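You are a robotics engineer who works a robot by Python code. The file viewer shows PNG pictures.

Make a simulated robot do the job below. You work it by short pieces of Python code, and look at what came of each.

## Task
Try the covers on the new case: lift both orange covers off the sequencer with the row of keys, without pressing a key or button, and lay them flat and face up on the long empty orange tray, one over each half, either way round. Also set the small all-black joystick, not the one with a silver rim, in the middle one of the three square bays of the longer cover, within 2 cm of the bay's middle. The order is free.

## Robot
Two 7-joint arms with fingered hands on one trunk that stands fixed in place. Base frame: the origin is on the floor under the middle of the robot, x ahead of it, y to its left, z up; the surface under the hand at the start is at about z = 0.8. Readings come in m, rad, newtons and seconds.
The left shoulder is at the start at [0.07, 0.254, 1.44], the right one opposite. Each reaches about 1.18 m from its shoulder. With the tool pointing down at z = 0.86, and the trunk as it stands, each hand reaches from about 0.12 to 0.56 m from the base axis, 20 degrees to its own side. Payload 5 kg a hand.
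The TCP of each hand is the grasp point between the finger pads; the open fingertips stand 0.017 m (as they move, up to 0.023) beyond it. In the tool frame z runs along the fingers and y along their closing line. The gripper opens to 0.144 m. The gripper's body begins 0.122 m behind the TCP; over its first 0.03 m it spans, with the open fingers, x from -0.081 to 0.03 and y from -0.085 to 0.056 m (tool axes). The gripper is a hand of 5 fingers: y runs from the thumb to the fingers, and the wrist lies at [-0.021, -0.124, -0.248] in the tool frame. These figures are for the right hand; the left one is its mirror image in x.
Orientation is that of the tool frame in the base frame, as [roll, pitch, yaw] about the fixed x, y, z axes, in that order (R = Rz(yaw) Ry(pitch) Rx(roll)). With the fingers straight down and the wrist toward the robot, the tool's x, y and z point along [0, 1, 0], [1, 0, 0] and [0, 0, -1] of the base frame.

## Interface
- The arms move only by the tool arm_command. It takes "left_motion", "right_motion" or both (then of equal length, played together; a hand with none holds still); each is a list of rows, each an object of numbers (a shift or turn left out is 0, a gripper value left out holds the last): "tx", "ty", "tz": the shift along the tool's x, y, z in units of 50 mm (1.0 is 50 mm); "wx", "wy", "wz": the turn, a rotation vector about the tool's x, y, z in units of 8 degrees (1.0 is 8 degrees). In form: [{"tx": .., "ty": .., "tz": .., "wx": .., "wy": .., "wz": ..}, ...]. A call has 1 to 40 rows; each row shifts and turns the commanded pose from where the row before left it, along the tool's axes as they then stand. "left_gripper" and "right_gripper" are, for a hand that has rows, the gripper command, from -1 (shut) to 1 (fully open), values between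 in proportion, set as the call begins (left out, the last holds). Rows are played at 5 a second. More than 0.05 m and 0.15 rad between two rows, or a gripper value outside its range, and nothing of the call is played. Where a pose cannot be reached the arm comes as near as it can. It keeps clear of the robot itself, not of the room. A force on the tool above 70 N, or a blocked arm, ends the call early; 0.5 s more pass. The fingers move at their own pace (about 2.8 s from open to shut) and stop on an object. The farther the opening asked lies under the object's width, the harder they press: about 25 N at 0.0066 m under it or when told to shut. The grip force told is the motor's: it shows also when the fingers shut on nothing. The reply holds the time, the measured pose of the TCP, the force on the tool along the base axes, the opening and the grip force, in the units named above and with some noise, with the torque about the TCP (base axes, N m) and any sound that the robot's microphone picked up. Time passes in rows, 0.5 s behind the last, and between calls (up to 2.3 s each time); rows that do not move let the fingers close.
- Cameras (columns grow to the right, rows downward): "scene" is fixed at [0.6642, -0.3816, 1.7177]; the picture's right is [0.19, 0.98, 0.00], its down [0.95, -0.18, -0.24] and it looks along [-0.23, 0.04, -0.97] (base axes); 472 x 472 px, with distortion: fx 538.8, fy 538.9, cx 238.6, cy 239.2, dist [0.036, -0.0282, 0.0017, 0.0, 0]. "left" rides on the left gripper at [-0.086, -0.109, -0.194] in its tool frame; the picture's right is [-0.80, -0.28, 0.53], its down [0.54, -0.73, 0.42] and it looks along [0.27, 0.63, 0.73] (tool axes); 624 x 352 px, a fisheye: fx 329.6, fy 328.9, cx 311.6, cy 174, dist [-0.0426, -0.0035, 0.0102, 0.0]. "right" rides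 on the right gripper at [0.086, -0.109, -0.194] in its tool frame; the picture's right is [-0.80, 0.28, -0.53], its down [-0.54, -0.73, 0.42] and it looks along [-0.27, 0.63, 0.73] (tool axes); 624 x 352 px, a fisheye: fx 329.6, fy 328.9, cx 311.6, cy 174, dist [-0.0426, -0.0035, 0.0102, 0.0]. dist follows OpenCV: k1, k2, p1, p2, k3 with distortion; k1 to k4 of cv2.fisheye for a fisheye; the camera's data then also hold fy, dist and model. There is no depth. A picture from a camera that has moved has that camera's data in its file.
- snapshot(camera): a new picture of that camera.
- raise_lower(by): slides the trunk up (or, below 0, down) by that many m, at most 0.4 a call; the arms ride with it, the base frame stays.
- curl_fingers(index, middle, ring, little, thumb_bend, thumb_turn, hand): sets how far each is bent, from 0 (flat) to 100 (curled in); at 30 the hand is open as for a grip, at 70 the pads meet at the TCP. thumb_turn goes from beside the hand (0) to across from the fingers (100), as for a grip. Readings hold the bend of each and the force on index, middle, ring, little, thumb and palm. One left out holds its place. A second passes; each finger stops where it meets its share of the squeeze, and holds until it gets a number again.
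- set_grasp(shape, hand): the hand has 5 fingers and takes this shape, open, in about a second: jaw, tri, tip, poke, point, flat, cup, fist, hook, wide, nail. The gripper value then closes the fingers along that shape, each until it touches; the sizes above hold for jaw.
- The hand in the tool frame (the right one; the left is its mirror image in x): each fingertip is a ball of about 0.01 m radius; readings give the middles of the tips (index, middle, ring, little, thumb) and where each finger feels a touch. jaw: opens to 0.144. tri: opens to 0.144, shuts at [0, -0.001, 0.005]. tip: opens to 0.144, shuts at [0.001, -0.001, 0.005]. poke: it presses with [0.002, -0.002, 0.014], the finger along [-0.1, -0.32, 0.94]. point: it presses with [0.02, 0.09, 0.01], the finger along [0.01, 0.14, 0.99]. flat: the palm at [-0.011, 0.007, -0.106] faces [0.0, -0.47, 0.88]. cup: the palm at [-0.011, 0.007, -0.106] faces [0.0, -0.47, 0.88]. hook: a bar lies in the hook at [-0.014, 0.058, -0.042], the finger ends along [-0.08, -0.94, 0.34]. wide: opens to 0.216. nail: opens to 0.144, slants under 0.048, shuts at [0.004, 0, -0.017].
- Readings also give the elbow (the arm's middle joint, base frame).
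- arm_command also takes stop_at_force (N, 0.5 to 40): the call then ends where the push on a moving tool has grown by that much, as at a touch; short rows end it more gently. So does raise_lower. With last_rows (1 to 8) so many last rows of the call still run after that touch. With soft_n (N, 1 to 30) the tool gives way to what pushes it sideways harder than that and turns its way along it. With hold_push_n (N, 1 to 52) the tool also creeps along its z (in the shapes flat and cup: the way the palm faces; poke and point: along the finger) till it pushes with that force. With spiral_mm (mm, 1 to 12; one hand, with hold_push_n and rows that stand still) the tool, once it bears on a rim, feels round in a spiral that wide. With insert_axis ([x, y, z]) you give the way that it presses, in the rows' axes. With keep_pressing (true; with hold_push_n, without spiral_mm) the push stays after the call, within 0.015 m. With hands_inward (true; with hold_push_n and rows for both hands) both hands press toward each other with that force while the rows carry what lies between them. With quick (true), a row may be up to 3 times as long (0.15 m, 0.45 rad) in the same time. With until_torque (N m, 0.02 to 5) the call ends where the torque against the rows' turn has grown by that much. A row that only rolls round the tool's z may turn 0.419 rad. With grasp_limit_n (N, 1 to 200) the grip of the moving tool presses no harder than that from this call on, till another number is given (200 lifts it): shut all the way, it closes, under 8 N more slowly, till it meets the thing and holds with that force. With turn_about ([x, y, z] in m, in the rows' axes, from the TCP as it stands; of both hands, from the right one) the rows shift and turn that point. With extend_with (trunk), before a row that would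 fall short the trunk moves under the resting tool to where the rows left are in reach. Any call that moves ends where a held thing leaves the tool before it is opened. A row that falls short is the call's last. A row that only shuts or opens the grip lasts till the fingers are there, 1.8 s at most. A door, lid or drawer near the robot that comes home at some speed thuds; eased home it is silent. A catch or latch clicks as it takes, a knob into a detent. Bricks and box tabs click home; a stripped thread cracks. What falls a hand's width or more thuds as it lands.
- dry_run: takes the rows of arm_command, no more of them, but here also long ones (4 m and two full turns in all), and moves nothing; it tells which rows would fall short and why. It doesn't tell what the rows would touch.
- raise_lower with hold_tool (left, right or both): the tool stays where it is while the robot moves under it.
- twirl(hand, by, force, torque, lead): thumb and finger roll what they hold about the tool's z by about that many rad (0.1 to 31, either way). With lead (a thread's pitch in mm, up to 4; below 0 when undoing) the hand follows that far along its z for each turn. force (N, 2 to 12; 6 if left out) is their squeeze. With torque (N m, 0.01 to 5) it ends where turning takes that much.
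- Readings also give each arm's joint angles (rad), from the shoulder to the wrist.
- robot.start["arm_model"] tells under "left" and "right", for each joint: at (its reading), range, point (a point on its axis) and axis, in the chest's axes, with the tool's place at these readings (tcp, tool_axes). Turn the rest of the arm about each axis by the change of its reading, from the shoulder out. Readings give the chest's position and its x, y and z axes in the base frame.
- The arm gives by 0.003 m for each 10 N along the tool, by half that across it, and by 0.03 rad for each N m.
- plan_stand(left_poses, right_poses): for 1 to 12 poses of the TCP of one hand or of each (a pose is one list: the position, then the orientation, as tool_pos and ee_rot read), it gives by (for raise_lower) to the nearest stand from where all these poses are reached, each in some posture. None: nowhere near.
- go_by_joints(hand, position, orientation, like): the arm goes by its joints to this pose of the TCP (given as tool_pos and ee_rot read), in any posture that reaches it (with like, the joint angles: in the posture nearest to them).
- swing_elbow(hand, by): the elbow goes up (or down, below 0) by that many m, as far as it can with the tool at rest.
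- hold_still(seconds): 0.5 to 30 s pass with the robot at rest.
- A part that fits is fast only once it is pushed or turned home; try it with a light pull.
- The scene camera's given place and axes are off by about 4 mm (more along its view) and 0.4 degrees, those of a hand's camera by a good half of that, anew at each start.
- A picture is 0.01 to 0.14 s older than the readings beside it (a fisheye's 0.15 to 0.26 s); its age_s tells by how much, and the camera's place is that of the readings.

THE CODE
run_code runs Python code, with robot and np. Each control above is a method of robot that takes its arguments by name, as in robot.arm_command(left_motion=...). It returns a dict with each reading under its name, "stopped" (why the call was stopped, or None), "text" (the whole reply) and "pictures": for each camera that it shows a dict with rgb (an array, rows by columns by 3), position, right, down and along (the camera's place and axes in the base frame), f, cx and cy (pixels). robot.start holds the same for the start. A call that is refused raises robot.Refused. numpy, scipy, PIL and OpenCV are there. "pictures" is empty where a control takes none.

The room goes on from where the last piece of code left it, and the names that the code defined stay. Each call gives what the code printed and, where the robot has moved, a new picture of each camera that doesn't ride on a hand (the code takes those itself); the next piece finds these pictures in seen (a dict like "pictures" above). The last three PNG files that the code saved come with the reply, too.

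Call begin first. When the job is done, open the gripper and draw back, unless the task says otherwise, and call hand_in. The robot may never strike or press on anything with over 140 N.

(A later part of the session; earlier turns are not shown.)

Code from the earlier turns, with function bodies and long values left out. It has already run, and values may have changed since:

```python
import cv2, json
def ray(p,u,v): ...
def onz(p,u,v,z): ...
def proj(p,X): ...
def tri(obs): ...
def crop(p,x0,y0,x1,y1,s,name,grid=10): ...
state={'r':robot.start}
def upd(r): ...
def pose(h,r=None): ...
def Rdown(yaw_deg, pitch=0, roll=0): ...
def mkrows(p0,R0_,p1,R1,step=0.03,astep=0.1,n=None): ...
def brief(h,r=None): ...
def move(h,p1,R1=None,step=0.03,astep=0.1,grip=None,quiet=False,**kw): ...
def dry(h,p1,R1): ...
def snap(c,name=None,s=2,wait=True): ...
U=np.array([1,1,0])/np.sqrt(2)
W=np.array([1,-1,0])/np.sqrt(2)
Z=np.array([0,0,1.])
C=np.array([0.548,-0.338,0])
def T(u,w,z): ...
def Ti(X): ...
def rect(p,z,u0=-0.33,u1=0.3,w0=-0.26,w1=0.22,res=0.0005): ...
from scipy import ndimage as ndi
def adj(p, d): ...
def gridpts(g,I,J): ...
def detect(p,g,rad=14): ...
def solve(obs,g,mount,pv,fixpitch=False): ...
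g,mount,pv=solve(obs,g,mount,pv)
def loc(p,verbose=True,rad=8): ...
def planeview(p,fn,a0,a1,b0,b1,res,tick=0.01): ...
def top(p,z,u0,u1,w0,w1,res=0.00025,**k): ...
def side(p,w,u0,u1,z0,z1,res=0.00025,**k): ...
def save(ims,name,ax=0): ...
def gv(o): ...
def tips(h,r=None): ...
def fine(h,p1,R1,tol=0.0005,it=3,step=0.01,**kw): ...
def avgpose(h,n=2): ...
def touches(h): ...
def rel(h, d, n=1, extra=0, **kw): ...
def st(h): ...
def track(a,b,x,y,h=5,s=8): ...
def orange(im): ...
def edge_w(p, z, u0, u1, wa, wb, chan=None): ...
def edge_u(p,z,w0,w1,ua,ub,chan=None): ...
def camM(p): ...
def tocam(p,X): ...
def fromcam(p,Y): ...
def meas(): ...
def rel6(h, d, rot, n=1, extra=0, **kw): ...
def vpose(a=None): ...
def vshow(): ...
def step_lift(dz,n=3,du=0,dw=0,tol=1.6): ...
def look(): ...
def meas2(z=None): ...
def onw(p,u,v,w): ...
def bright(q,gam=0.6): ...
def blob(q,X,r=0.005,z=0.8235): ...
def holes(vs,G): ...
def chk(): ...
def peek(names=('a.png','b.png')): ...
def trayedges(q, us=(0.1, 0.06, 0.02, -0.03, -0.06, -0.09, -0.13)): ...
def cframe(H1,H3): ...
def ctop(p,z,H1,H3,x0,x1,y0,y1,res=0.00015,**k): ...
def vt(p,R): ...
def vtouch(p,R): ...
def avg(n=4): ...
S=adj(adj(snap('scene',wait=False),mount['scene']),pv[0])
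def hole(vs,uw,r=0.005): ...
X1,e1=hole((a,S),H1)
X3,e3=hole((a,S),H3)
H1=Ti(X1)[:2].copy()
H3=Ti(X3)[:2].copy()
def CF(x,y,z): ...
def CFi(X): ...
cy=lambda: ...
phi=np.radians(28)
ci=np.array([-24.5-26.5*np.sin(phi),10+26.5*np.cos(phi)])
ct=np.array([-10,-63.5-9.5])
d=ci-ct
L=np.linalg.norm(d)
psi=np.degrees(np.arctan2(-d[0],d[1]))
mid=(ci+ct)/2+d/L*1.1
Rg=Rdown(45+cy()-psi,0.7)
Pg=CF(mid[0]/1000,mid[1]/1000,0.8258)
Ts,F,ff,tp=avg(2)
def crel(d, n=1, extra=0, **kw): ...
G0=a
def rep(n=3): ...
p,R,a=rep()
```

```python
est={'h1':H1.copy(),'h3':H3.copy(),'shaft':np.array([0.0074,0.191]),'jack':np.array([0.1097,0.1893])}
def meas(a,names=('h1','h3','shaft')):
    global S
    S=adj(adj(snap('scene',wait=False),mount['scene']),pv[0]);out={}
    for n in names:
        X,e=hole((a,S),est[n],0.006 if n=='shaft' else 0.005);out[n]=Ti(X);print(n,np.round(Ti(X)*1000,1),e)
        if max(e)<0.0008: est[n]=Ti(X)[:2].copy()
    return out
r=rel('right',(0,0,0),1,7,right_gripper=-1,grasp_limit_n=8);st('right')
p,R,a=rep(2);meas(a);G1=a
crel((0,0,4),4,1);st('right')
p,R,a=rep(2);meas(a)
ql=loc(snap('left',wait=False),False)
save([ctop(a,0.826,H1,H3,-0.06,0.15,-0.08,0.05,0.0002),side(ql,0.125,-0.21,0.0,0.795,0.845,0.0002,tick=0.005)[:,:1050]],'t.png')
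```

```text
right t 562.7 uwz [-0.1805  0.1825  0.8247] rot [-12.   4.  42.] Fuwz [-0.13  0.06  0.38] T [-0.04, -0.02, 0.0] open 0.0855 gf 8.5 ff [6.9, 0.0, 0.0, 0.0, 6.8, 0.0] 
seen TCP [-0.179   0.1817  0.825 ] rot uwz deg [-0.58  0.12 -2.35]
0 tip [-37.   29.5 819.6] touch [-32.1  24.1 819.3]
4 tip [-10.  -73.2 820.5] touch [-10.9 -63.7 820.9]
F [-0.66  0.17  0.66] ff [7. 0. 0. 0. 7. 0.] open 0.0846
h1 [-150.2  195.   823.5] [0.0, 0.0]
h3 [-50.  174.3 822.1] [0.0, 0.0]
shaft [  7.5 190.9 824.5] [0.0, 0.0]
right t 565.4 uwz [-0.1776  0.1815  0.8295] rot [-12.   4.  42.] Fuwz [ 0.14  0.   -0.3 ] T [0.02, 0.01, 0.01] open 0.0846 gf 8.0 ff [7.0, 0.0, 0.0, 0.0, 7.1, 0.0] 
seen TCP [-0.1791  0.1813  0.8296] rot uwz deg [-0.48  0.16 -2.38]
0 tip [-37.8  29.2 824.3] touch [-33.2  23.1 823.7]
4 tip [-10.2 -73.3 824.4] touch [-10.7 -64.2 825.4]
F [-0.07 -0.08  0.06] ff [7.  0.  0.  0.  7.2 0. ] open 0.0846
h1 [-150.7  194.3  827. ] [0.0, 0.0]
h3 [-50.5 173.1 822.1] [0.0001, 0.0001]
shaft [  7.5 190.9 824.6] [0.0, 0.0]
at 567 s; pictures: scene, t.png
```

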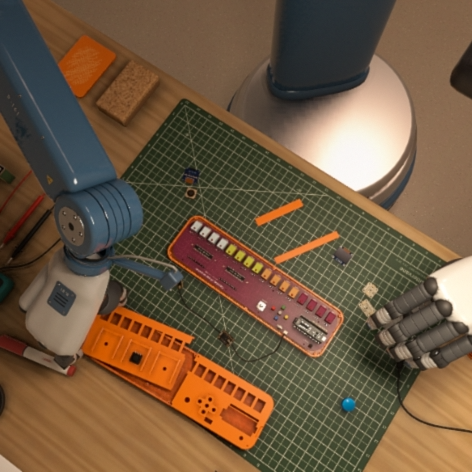

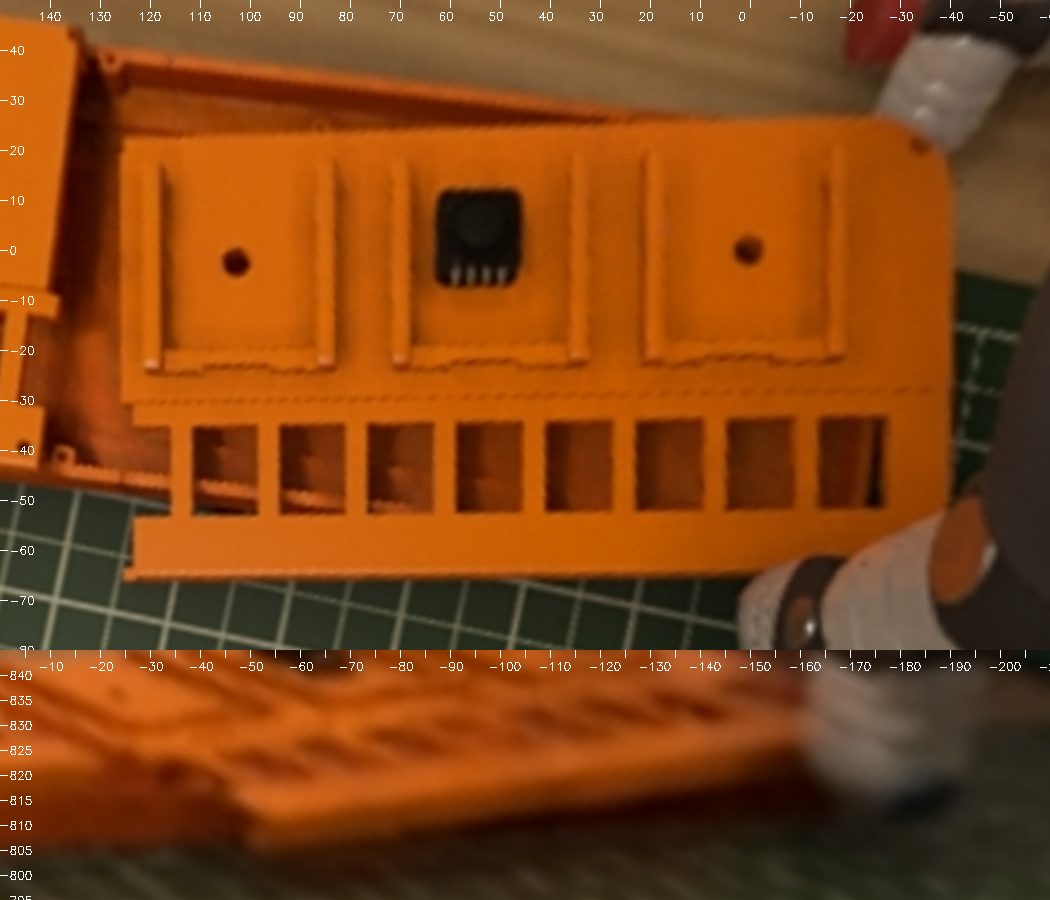

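```python
def shift_est(d):
    ax,nv=cframe(H1,H3);q=(d[0]*ax+d[1]*nv)/1000
    for n in ('h1','h3'): est[n]=est[n]+q
crel((-10,0,0),8,1,stop_at_force=2.5);st('right');shift_est((-10,0))
p,R,a=rep(2);meas(a)
save([ctop(a,0.825,H1,H3,-0.09,0.15,-0.08,0.07,0.0002)],'t.png')
```

```text
right t 569.2 uwz [-0.1892  0.1839  0.8289] rot [-12.   4.  42.] Fuwz [0.64 0.21 1.3 ] T [0.01, 0.04, 0.0] open 0.0846 gf 8.0 ff [7.0, 0.0, 0.0, 0.0, 7.1, 0.0] 
seen TCP [-0.1885  0.1841  0.8291] rot uwz deg [-0.51  0.28 -2.35]
0 tip [-47.5  30.  823.9] touch [-42.3  23.6 823.2]
4 tip [-20.  -72.5 823.9] touch [-20.2 -63.9 824.9]
F [-0.06  0.39 -0.1 ] ff [7.  0.  0.  0.  7.2 0. ] open 0.0846
h1 [-160.   197.   826.8] [0.0, 0.0]
h3 [-60.  175.5 822.1] [0.0001, 0.0001]
shaft [  7.5 190.9 824.6] [0.0, 0.0]
at 571 s; pictures: scene, t.png
```

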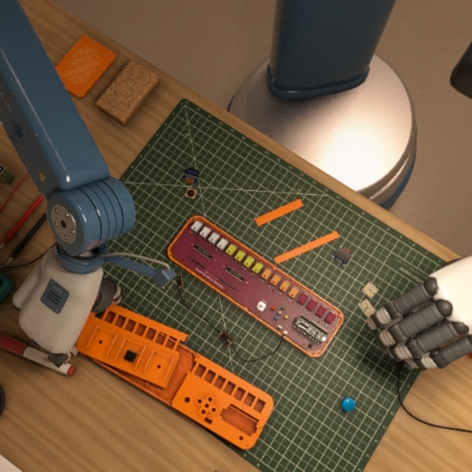

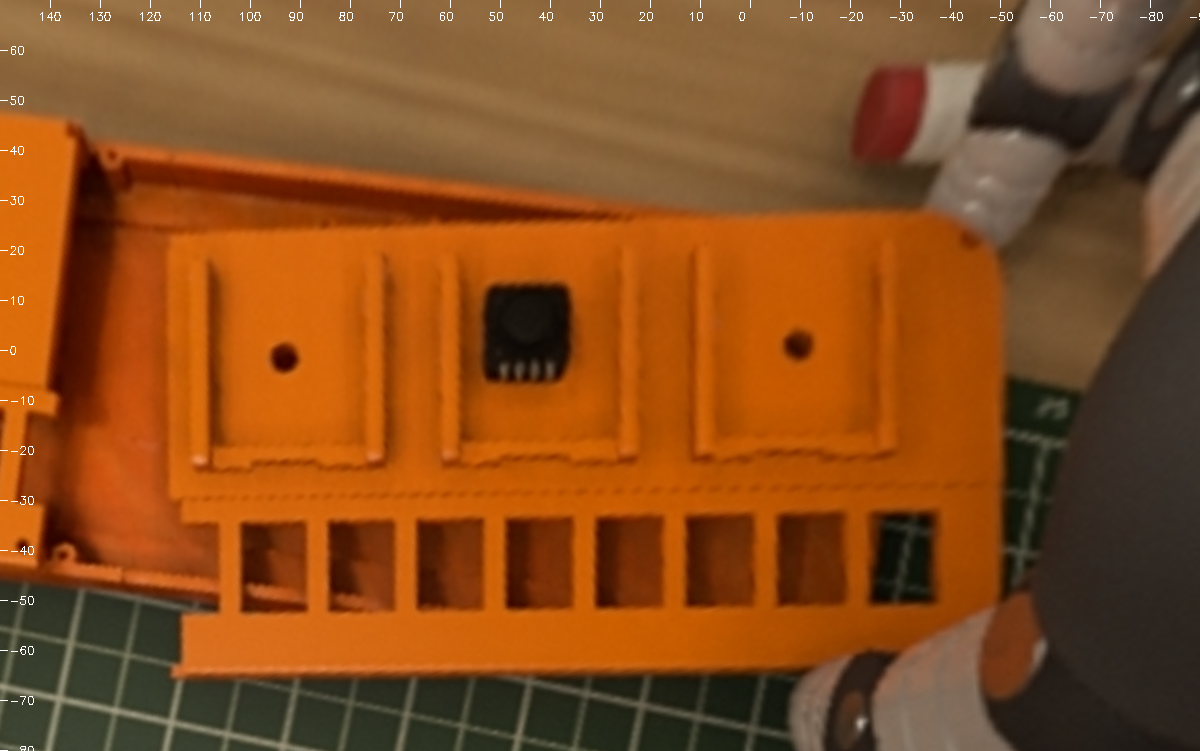

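```python
crel((-13,-0.5,0),9,1,stop_at_force=2.5);st('right');shift_est((-13,0))
p,R,a=rep(1);o=meas(a)
if not state['r']['stopped'] and abs(o['shaft'][0]-0.0075)<0.001:
    crel((-14,0,0),9,1,stop_at_force=2.5);st('right');shift_est((-14,0))
    p,R,a=rep(2);meas(a)
save([ctop(a,0.825,H1,H3,-0.11,0.15,-0.08,0.07,0.0002)],'t.png')
```

```text
right t 573.0 uwz [-0.2012  0.1864  0.8304] rot [-12.   4.  42.] Fuwz [ 0.99 -0.28 -0.5 ] T [0.01, 0.05, -0.04] open 0.0846 gf 7.9 ff [7.0, 0.0, 0.0, 0.0, 7.2, 0.1] 
seen TCP [-0.2014  0.1861  0.8282] rot uwz deg [-0.47  0.19 -2.36]
0 tip [-60.6  29.3 822.9] touch [-55.1  23.1 823. ]
4 tip [-33.1 -73.2 823. ] touch [-34.2 -64.7 823.4]
F [ 0.48 -0.21 -0.29] ff [7.  0.  0.  0.1 7.2 0. ] open 0.0846
h1 [-173.2  199.2  825.5] [0.0002, 0.0002]
h3 [-72.9 177.7 821.3] [0.0, 0.0]
shaft [  7.5 191.  823.9] [0.0, 0.0]
right t 576.2 uwz [-0.2159  0.1886  0.8298] rot [-12.   4.  42.] Fuwz [ 0.21 -0.35 -0.5 ] T [0.02, 0.01, -0.01] open 0.0846 gf 7.6 ff [7.1, 0.1, 0.0, 0.1, 7.1, 0.0] 
seen TCP [-0.2144  0.1884  0.8288] rot uwz deg [-0.49  0.18 -2.37]
0 tip [-73.8  28.8 823.6] touch [-69.2  22.5 822.8]
4 tip [-46.2 -73.7 823.7] touch [-46.5 -64.4 824.5]
F [ 0.24  0.04 -0.38] ff [7.1 0.  0.  0.  7.1 0. ] open 0.0846
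h1 [-185.8  201.2  826.6] [0.0, 0.0]
h3 [-85.8 180.  822. ] [0.0, 0.0]
shaft [  7.5 191.  824.4] [0.0001, 0.0001]
at 578 s; pictures: scene, t.png
```

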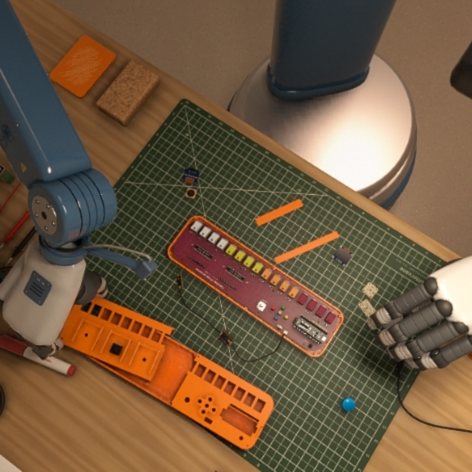

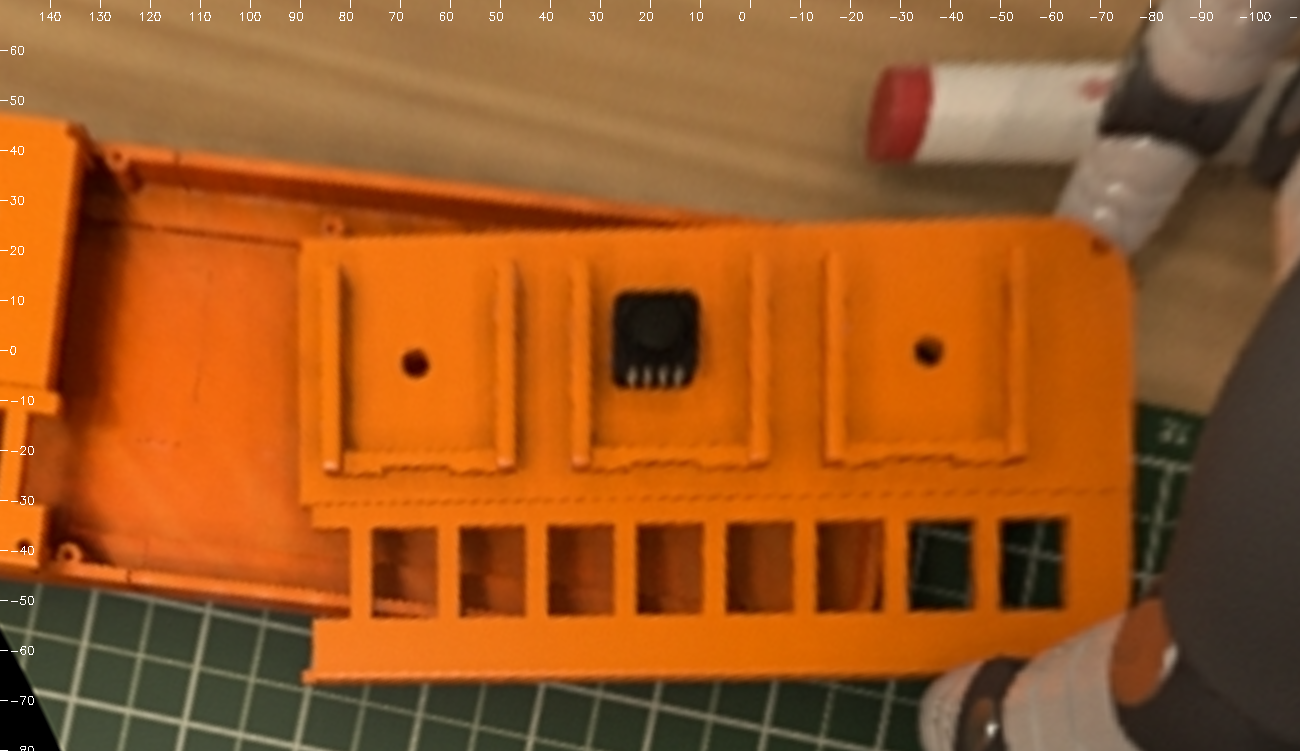

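```python
crel((-5,0.5,0),4,1,stop_at_force=2.5);shift_est((-5,0))
crel((0,0,-3.6),5,1,stop_at_force=2.5);st('right')
p,R,a=rep(2);meas(a)
```

```text
right t 580.4 uwz [-0.2204  0.1921  0.8267] rot [-12.   4.  42.] Fuwz [ 0.42 -0.99 -0.6 ] T [0.01, 0.0, -0.02] open 0.0846 gf 7.5 ff [6.9, 0.1, 0.0, 0.0, 7.3, 0.0] 
seen TCP [-0.2196  0.1904  0.8258] rot uwz deg [-0.59  0.19 -2.41]
0 tip [-79.3  29.7 820.6] touch [-74.7  22.8 820.3]
4 tip [-51.7 -72.8 820.5] touch [-52.2 -64.  820.7]
F [ 0.05 -0.05 -0.23] ff [7.  0.  0.  0.  7.2 0. ] open 0.0846
h1 [-191.2  203.5  823.6] [0.0001, 0.0001]
h3 [-91.  181.9 821.8] [0.0, 0.0]
shaft [  7.4 191.  824.3] [0.0001, 0.0001]
at 582 s; pictures: scene
```

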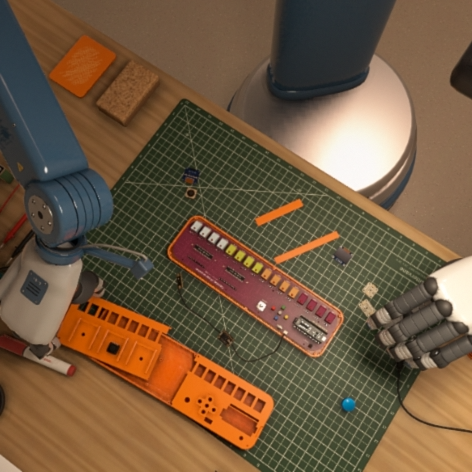

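```python
crel((0,0,-0.5),1,1)
rel('right',(0,0,0),1,6,right_gripper=-1,grasp_limit_n=3);st('right')
rel('right',(0,0,0),1,7,right_gripper=gv(0.101));st('right')
p,R,a=rep(1);meas(a)
save([ctop(a,0.823,H1,H3,-0.11,0.15,-0.08,0.07,0.0002)],'t.png')
```

```text
right t 584.1 uwz [-0.2203  0.1923  0.8263] rot [-12.   4.  42.] Fuwz [-0.06 -0.1   0.17] T [-0.04, -0.02, 0.0] open 0.0861 gf 2.8 ff [2.9, 0.0, 0.0, 0.0, 3.1, 0.0] 
right t 586.7 uwz [-0.2203  0.1923  0.8263] rot [-12.   4.  42.] Fuwz [0.01 0.02 0.08] T [0.0, 0.02, 0.03] open 0.1024 gf 0.0 ff [0.1, 0.1, 0.0, 0.0, 0.1, 0.1] 
seen TCP [-0.2199  0.1911  0.8254] rot uwz deg [-0.58  0.17 -2.33]
F [0.02 0.11 0.37] ff [0.  0.  0.  0.  0.  0.1] open 0.1024
h1 [-191.4  203.7  823.4] [0.0001, 0.0001]
h3 [-91.5 181.5 822.9] [0.0, 0.0]
shaft [  7.5 190.9 824.5] [0.0, 0.0]
at 588 s; pictures: scene, t.png
```

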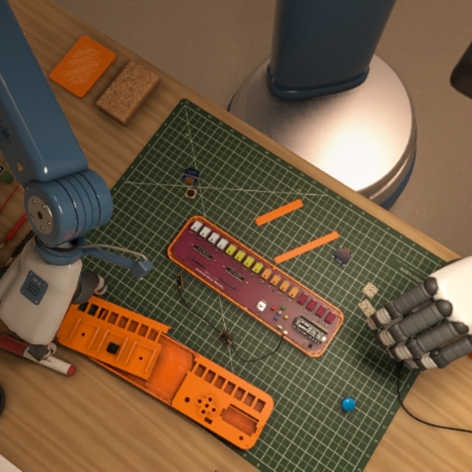

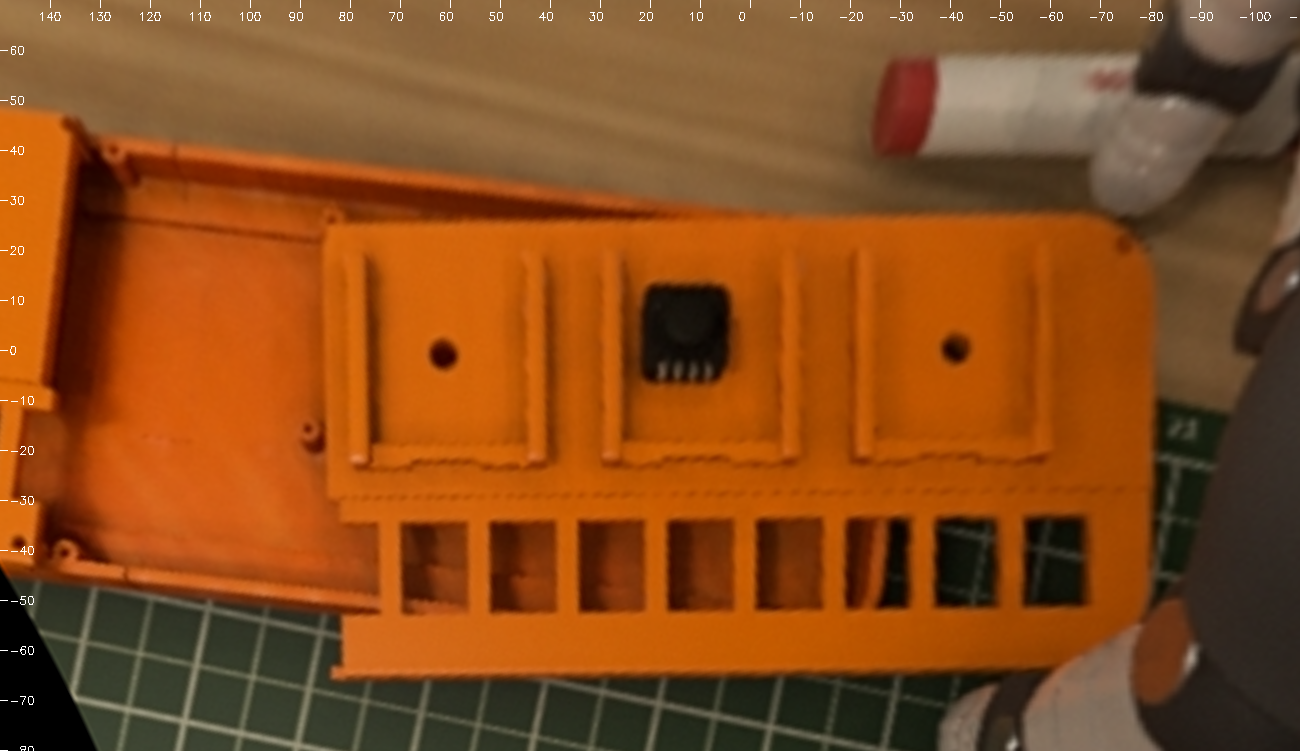

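```python
rel('right',(0,0,0.012),4,0);rel('right',(0,0,0.035),3,0);st('right')
H1=est['h1'].copy();H3=est['h3'].copy();print(cy())
upd(robot.set_grasp(shape='tri',hand='right'))
Rg=Rdown(45+cy(),0.9)
move('right',CF(-0.004,-0.0175,0.872),Rg,step=0.008,astep=0.05,grip=gv(0.104))
Ts,F,ff,tp=avg(3);print(np.round(tp*1000,1))
p,R,a=vshow();print([CFi(p+R@tp[k]) for k in (0,1,4)]);meas(a,('h3','shaft','jack'))
B1=a;SB=S
save([top(a,0.8167,-0.24,0.14,0.10,0.25,0.0003),top(S,0.8167,-0.24,0.14,0.10,0.25,0.0003)],'t.png')
```

```text
right t 590.1 uwz [-0.2196  0.1904  0.8714] rot [-12.   4.  42.] Fuwz [-0.42 -0.71  0.  ] T [-0.01, -0.01, -0.02] open 0.1024 gf 0.1 ff [0.1, 0.0, 0.1, 0.1, 0.0, 0.1] 
12.488751584864735
right t 592.7 pos [0.5391, -0.6129, 0.8738] rot [179.    0.2  57.5] F [0.2, 0.9, 0.2] T [0.06, -0.01, -0.01] open 0.1055 gf 0.0 ff [0.1, 0.0, 0.1, 0.1, 0.0, 0.0] stop None
[[ 12.4  62.3   6.1]
 [-12.3  62.    5.9]
 [-35.4  -9.2 -78.3]
 [-52.  -12.3 -87.8]
 [  0.2 -63.    3.9]]
seen TCP [-0.2001  0.1876  0.873 ] rot uwz deg [-0.91 -0.02 12.57]
[array([  7.5,  44.8, 867.9]), array([-17.2,  44.5, 868.1]), array([ -4.9, -80.5, 868.1])]
h3 [-91.6 181.5 822.7] [0.0001, 0.0001]
shaft [  7.5 190.9 824.3] [0.0001, 0.0001]
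jack [109.5 189.8 823.3] [0.0, 0.0]
at 595 s; pictures: scene, t.png
```

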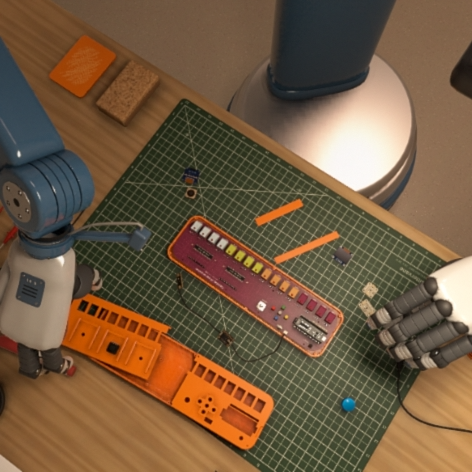

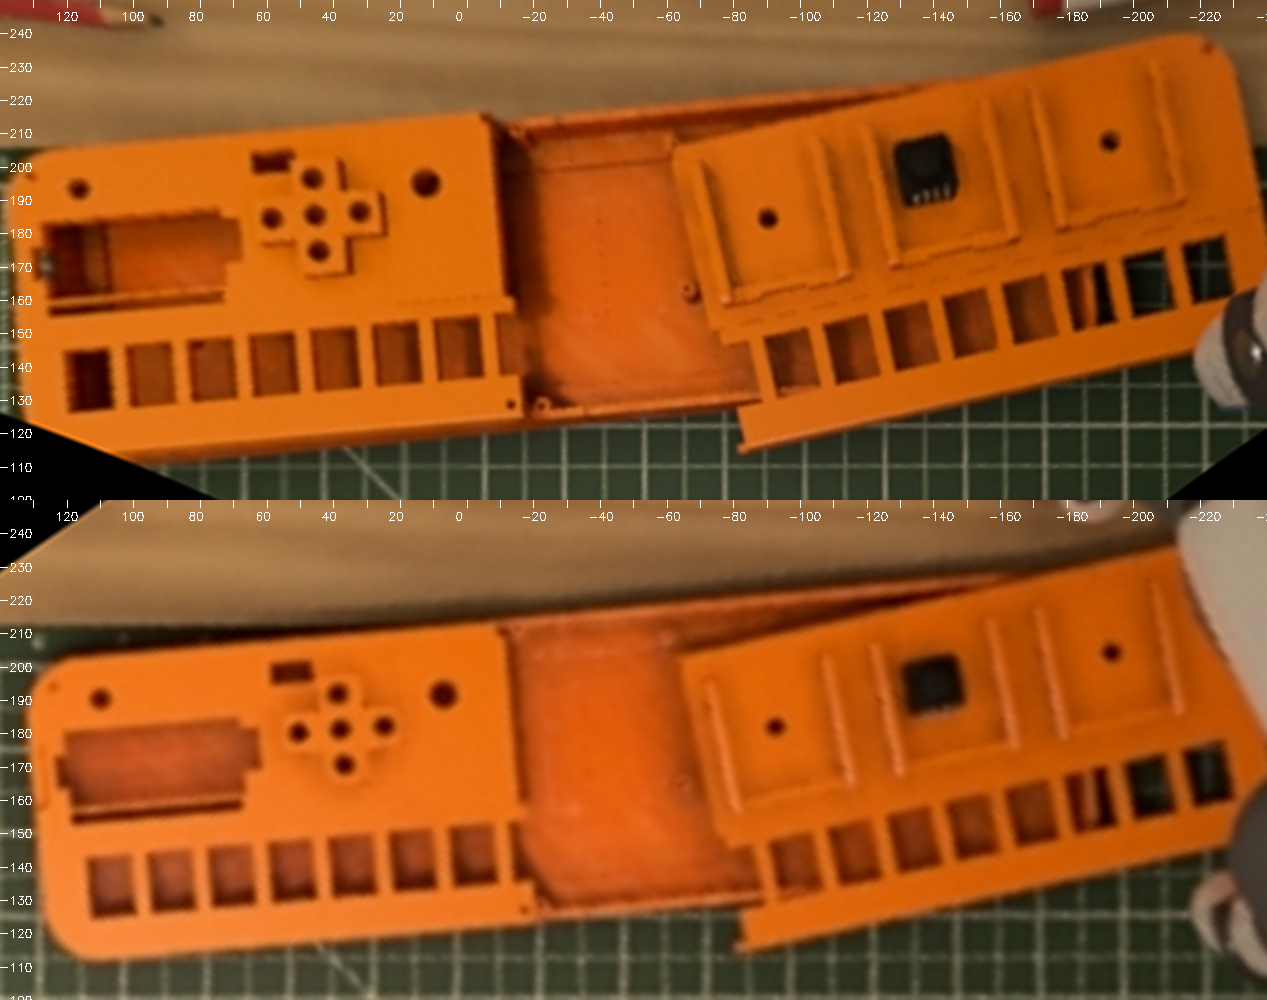

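```python
def edgeline(q,z,ua,ub,w_at,half=0.004,sign=-1,step=0.01):
    # w_at(u): guess. finds orange->background step (sign -1: orange ends toward +w)
    out=[]
    for u in np.arange(ua,ub-1e-6,-step):
        us=np.linspace(u,u-step,25);ds=np.arange(-half,half,0.0001)
        uu,dd=np.meshgrid(us,ds);X=C+uu[...,None]*U+(w_at(uu)+dd)[...,None]*W+z*Z
        uv=proj(q,X.reshape(-1,3)).reshape(uu.shape+(2,)).astype(np.float32)
        im=cv2.remap(q['rgb'].astype(np.float32),uv[...,0],uv[...,1],cv2.INTER_CUBIC)
        pr=(im[...,0]-im[...,1]).mean(1);g_=np.gradient(ndi.gaussian_filter1d(pr,4))*sign
        out.append((round((u-step/2)*1000),round(float(ds[g_.argmax()])*1000,1)))
    return out
far=lambda u:0.2142-(u+0.015)*0.0857
near=lambda u:far(u)-0.0918
for q,n in ((B1,'right'),(SB,'scene')):
    print(n,'far',edgeline(q,0.8167,-0.02,-0.15,far))
    print(n,'near',edgeline(q,0.8167,-0.025,-0.075,near,sign=1))
print('short far',edgeline(SB,0.823,0.105,-0.005,far));print('short near',edgeline(SB,0.821,0.095,-0.005,near,sign=1))
```

```text
right far [(-25, 0.5), (-35, 0.6), (-45, 0.7), (-55, 0.8), (-65, 0.9), (-75, 1.0), (-85, 1.1), (-95, 1.2), (-105, 1.3), (-115, 1.3), (-125, 1.4), (-135, 1.2), (-145, 1.1), (-155, 1.3)]
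right near [(-30, -1.3), (-40, -1.2), (-50, -1.2), (-60, -1.2), (-70, -1.0), (-80, 1.6)]
scene far [(-25, 0.8), (-35, 0.9), (-45, 1.1), (-55, 1.2), (-65, 1.3), (-75, 1.3), (-85, 1.4), (-95, 1.6), (-105, 1.7), (-115, 1.9), (-125, 2.0), (-135, 2.1), (-145, 2.0), (-155, 1.7)]
scene near [(-30, 0.5), (-40, 0.6), (-50, 0.6), (-60, 0.8), (-70, 0.8), (-80, 1.3)]
short far [(100, -0.2), (90, -0.3), (80, -0.2), (70, -0.3), (60, -0.3), (50, -0.3), (40, -0.6), (30, -0.5), (20, -0.6), (10, -0.7), (0, -0.4), (-10, 0.1)]
short near [(90, -0.2), (80, -0.1), (70, -0.0), (60, -0.0), (50, -0.2), (40, -0.1), (30, -0.0), (20, -0.0), (10, -0.0), (0, -0.0), (-10, -0.2)]
at 595 s; pictures: none, as the robot has not moved
```

```python
rel('right',(0,0,0),1,4,right_gripper=gv(0.099))
crel((0.8,-0.7,-30),4,1,stop_at_force=3)
Ts,F,ff,tp=avg(3);p,R,a=vshow();print(state['r']['right_opening'],[CFi(p+R@tp[k]) for k in (0,1,4)])
c=[CFi(p+R@tp[k]) for k in (0,1,4)]
dy=-((c[0][1]+c[1][1])/2-36.2+c[2][1]+73.4)/2;dx=8.3-c[0][0];print(dx,dy)
crel((dx,dy,-10),3,0,stop_at_force=3)
p,R,a=vshow();print([CFi(p+R@tp[k]) for k in (0,1,4)])
```

```text
seen TCP [-0.1997  0.1861  0.8434] rot uwz deg [-0.73 -0.14 12.59]
0.0995 [array([  7.2,  40. , 838.4]), array([-15.7,  41. , 839.3]), array([ -4.2, -78.6, 839. ])]
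1.1000000000000005 0.44999999999999574
seen TCP [-0.1976  0.1868  0.834 ] rot uwz deg [-0.79 -0.1  12.56]
[array([  9. ,  41.2, 829.1]), array([-13.9,  42.1, 829.9]), array([ -2.4, -77.4, 829.6])]
at 602 s; pictures: scene
```

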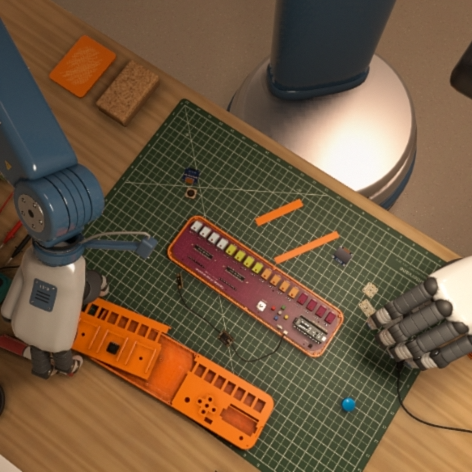

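```python
crel((-1.5,-0.6,-9.8),5,1,stop_at_force=2);st('right')
p,R,a=vshow();print([CFi(p+R@tp[k]) for k in (0,1,4)]);touches('right');G0=a
if not state['r']['stopped'] and abs(p[2]-0.8243)<0.0012:
    r=rel('right',(0,0,0),1,10,right_gripper=-1,grasp_limit_n=3);st('right')
    p,R,a=rep();meas(a,('h3','shaft'))
save([ctop(G0,0.823,H1,H3,-0.06,0.15,-0.08,0.06,0.0002),ctop(a,0.823,H1,H3,-0.06,0.15,-0.08,0.06,0.0002)],'t.png')
```

```text
right t 603.0 uwz [-0.1998  0.1862  0.8234] rot [ -15.   -0. -221.] Fuwz [-0.49 -0.21  0.6 ] T [-0.03, 0.01, -0.03] open 0.0995 gf 0.1 ff [0.0, 0.0, 0.0, 0.0, 0.0, 0.1] 
seen TCP [-0.1994  0.186   0.8238] rot uwz deg [-0.84 -0.18 12.58]
[array([  7.5,  40. , 818.9]), array([-15.4,  40.9, 819.8]), array([ -3.9, -78.6, 819.4])]
touch None
right t 606.3 uwz [-0.1999  0.1865  0.8236] rot [ -15.   -2. -220.] Fuwz [-0.14  0.06  0.19] T [-0.01, -0.01, -0.03] open 0.0875 gf 3.3 ff [1.0, 1.9, 0.0, 0.0, 2.7, 0.0] 
seen TCP [-0.1994  0.1861  0.824 ] rot uwz deg [-0.88 -0.18 12.58]
0 tip [  8.6  34.8 818.6] touch [  9.1  26.5 818.7]
1 tip [-16.1  33.8 818.8] touch [-16.1  26.1 818.7]
4 tip [ -4.1 -75.2 819.3] touch [ -4.2 -64.5 819.1]
F [-0.03  0.43  0.27] ff [1.  2.  0.  0.  2.7 0. ] open 0.0875
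h3 [-91.6 181.3 823. ] [0.0001, 0.0001]
shaft [  7.5 190.9 824.5] [0.0001, 0.0001]
at 608 s; pictures: scene, t.png
```

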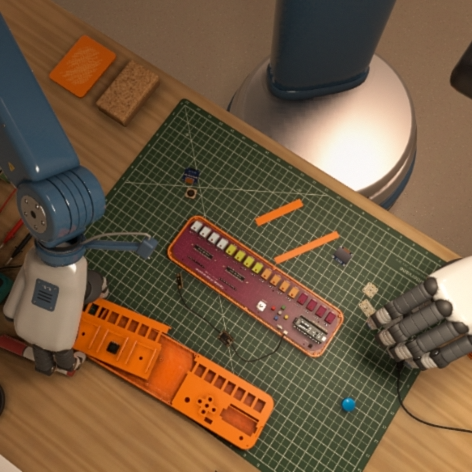

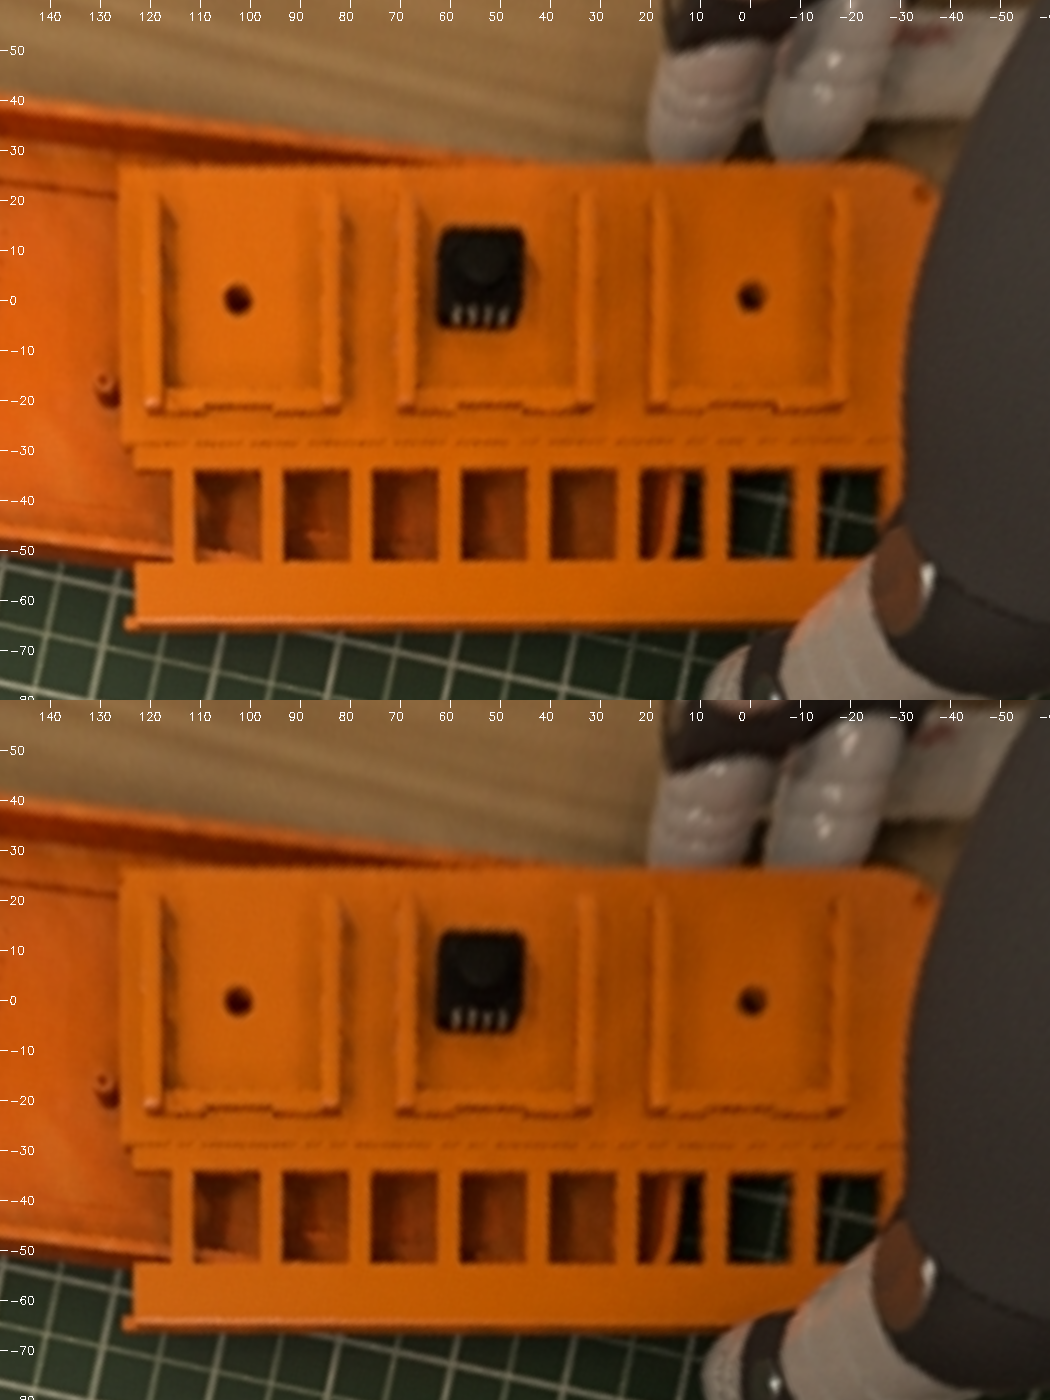

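```python
r=rel('right',(0,0,0),1,8,right_gripper=-1,grasp_limit_n=11);st('right')
p,R,a=rep(2);o=meas(a,('h3','shaft'));Pgrip=p.copy();Rgrip=R.copy();G1=a
def h1mono(a,z):
    X=T(est['h1'][0],est['h1'][1],z)
    for i in range(2):
        uv=blob(a,X,0.005,z);X=onz(a,uv[0],uv[1],z)
    est['h1']=Ti(X)[:2].copy();print('h1 mono',np.round(Ti(X)*1000,1),'len',round(np.linalg.norm(est['h1']-est['h3'])*1000,1),'yaw',round(np.degrees(np.arctan2(*cframe(est['h1'],est['h3'])[1])),2));return X
h1mono(a,0.8235)
crel((0,0,5),5,1);st('right')
p,R,a=rep(1);o=meas(a,('h3','shaft'));h1mono(a,0.8235+p[2]-Pgrip[2])
save([ctop(G1,0.823,H1,H3,-0.06,0.15,-0.08,0.06,0.0002),ctop(a,0.823+p[2]-Pgrip[2],H1,H3,-0.06,0.15,-0.08,0.06,0.0002)],'t.png')
```

```text
right t 610.2 uwz [-0.1999  0.1865  0.8235] rot [ -15.   -2. -220.] Fuwz [0.01 0.23 0.24] T [-0.01, -0.01, -0.02] open 0.0846 gf 11.1 ff [4.9, 5.7, 0.0, 0.1, 10.3, 0.0] 
seen TCP [-0.1994  0.1861  0.8239] rot uwz deg [-0.87 -0.18 12.55]
0 tip [  8.   34.3 818.8] touch [  9.2  26.4 818.1]
1 tip [-16.1  34.7 819.9] touch [-16.1  26.3 818.8]
4 tip [ -4.4 -72.9 819.8] touch [ -4.  -64.8 819.1]
F [0.01 0.29 0.35] ff [ 4.8  5.6  0.   0.  10.4  0. ] open 0.0846
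h3 [-91.3 181.6 822.7] [0.0, 0.0]
shaft [  7.5 190.9 824.5] [0.0001, 0.0001]
h1 mono [-191.5  203.4  823.5] len 102.5 yaw 12.23
right t 613.1 uwz [-0.1998  0.1858  0.8281] rot [ -15.   -2. -220.] Fuwz [-0.42  0.   -0.9 ] T [-0.01, 0.02, 0.04] open 0.0846 gf 10.4 ff [4.6, 5.5, 0.0, 0.0, 10.3, 0.0] 
seen TCP [-0.1996  0.187   0.828 ] rot uwz deg [-0.72 -0.2  12.56]
0 tip [  7.6  35.1 822.8] touch [  7.4  27.  822.3]
1 tip [-16.5  35.5 823.9] touch [-16.   27.3 823.4]
4 tip [ -4.8 -72.  824.1] touch [ -3.7 -64.2 822.8]
F [ 0.2   0.03 -0.5 ] ff [ 4.7  5.5  0.   0.  10.2  0. ] open 0.0846
h3 [-91.5 182.3 822.9] [0.0, 0.0]
shaft [  7.5 190.9 824.3] [0.0001, 0.0001]
h1 mono [-191.5  203.9  827.6] len 102.2 yaw 12.19
at 614 s; pictures: scene, t.png
```

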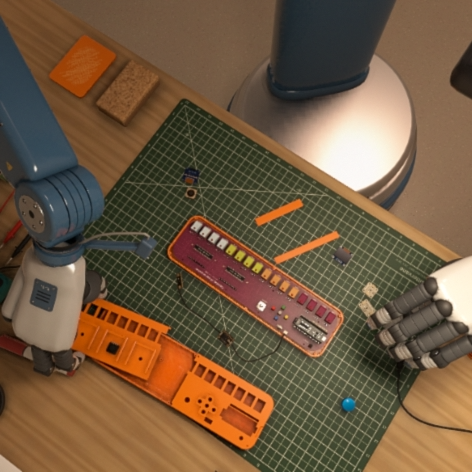

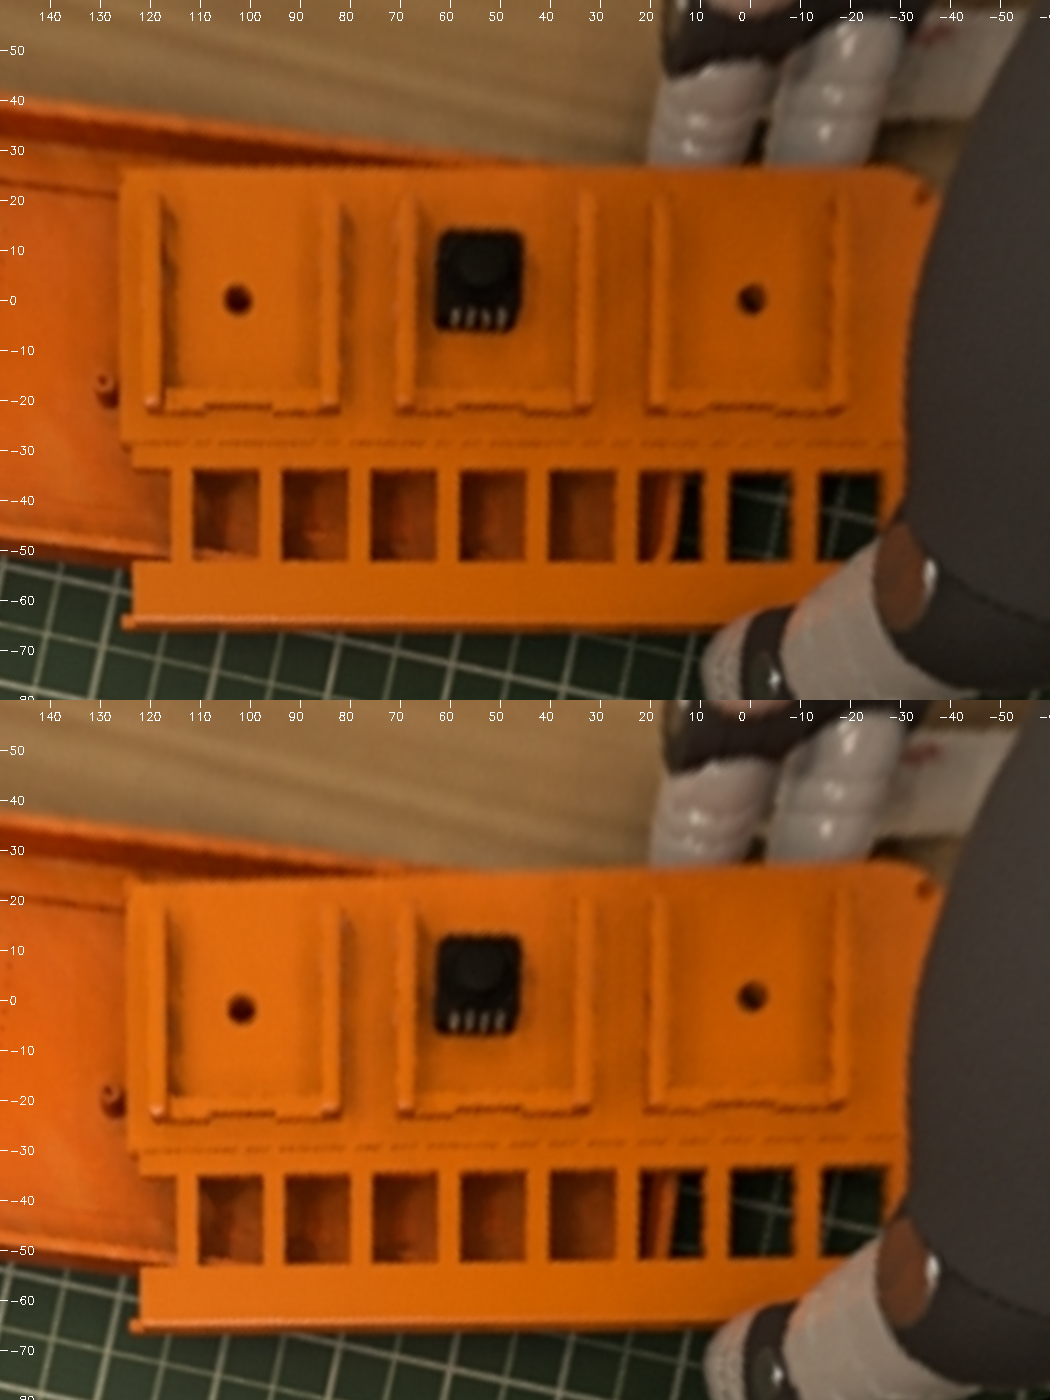

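```python
def tilt(deg,n=4,d=(0,0,0),extra=1):
    ax,nv=cframe(est['h1'],est['h3'])
    return rel6('right',d,(deg*nv[0],deg*nv[1],0),n,extra)
tilt(3);st('right')
p,R,a=rep(1);o=meas(a,('h3','shaft'));h1mono(a,0.8235+p[2]-Pgrip[2])
```

```text
right t 615.3 uwz [-0.1999  0.1862  0.8285] rot [  -9.   49. -219.] Fuwz [-0.85 -0.28 -0.7 ] T [-0.05, 0.06, 0.0] open 0.0846 gf 11.4 ff [4.7, 5.5, 0.0, 0.0, 10.3, 0.1] 
seen TCP [-0.1993  0.1865  0.8288] rot uwz deg [-0.52  2.79 12.67]
0 tip [  8.4  34.7 824.3] touch [  8.6  27.1 823.9]
1 tip [-15.8  35.1 824.1] touch [-16.   26.9 821.9]
4 tip [ -4.3 -72.4 824.7] touch [ -2.9 -63.2 823.4]
F [ 0.06  0.3  -0.35] ff [ 4.7  5.6  0.   0.  10.3  0. ] open 0.0846
h3 [-91.1 181.4 828.5] [0.0001, 0.0001]
shaft [  7.5 190.9 824.5] [0.0001, 0.0001]
h1 mono [-191.1  203.5  828.3] len 102.4 yaw 12.46
at 616 s; pictures: scene
```

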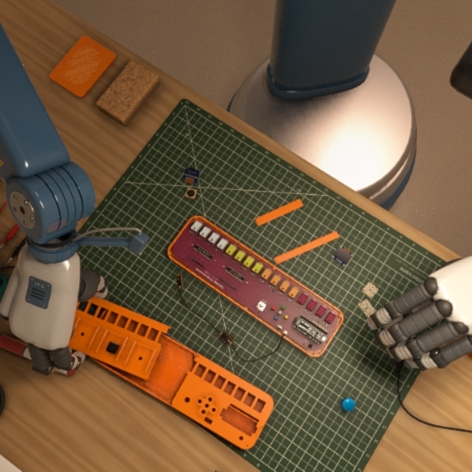

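```python
TH3=np.array([-0.0396,0.1898]);TH1=np.array([-0.1416,0.1994]);tax,tn=cframe(TH1,TH3)
def goal(gap,dz,n,**kw):
    # bring the holes to their targets, gap m short of the seam
    cur=np.degrees(np.arctan2(*cframe(est['h1'],est['h3'])[1]));dyaw=np.degrees(np.arctan2(*tn))-cur
    tp_=Ti(p)[:2];c,s=np.cos(np.radians(dyaw)),np.sin(np.radians(dyaw))
    M=np.array([[c,s],[-s,c]])   # CCW seen from above, in (u,w)
    mid=(est['h1']+est['h3'])/2;mid2=tp_+M@(mid-tp_);d=(TH1+TH3)/2-gap*tax-mid2
    for k in ('h1','h3'): est[k]=tp_+M@(est[k]-tp_)+d
    print('dyaw',round(dyaw,2),'d',np.round(d*1000,1),'->',est['h1'],est['h3'])
    return rel6('right',(d[0],d[1],dz),(0,0,dyaw),n,1,**kw)
crel((0,0,2),2,0)
goal(0.010,0,16,stop_at_force=2.5);st('right')
p,R,a=rep(1);o=meas(a,('h3','shaft'));h1mono(a,0.8235+p[2]-Pgrip[2])
save([ctop(a,0.823,TH1,TH3,-0.06,0.18,-0.08,0.05,0.0002),ctop(S,0.826,TH1,TH3,-0.06,0.18,-0.08,0.05,0.0002)],'t.png')
```

```text
dyaw -7.09 d [41.7 -4. ] -> [-0.1515  0.2003] [-0.0496  0.1907]
right t 620.6 uwz [-0.1587  0.1818  0.83  ] rot [-12.  55. -95.] Fuwz [-0.21 -1.2   0.4 ] T [-0.02, -0.02, 0.01] open 0.0855 gf 11.2 ff [4.7, 5.8, 0.1, 0.0, 10.5, 0.1] 
seen TCP [-0.1582  0.1824  0.8303] rot uwz deg [-0.72  3.03  5.57]
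0 tip [ 42.7  40.7 825.9] touch [ 44.   32.4 826.4]
1 tip [ 18.8  38.1 825.6] touch [ 19.5  29.4 824.1]
4 tip [ 44.  -66.9 824.5] touch [ 43.4 -59.  825.1]
F [ 0.36 -0.22 -0.33] ff [ 4.7  5.7  0.   0.  10.4  0. ] open 0.0855
h3 [-50.1 191.  830. ] [0.0001, 0.0001]
shaft [  7.5 190.9 824.4] [0.0001, 0.0001]
h1 mono [-152.   200.2  829.9] len 102.3 yaw 5.18
at 622 s; pictures: scene, t.png
```

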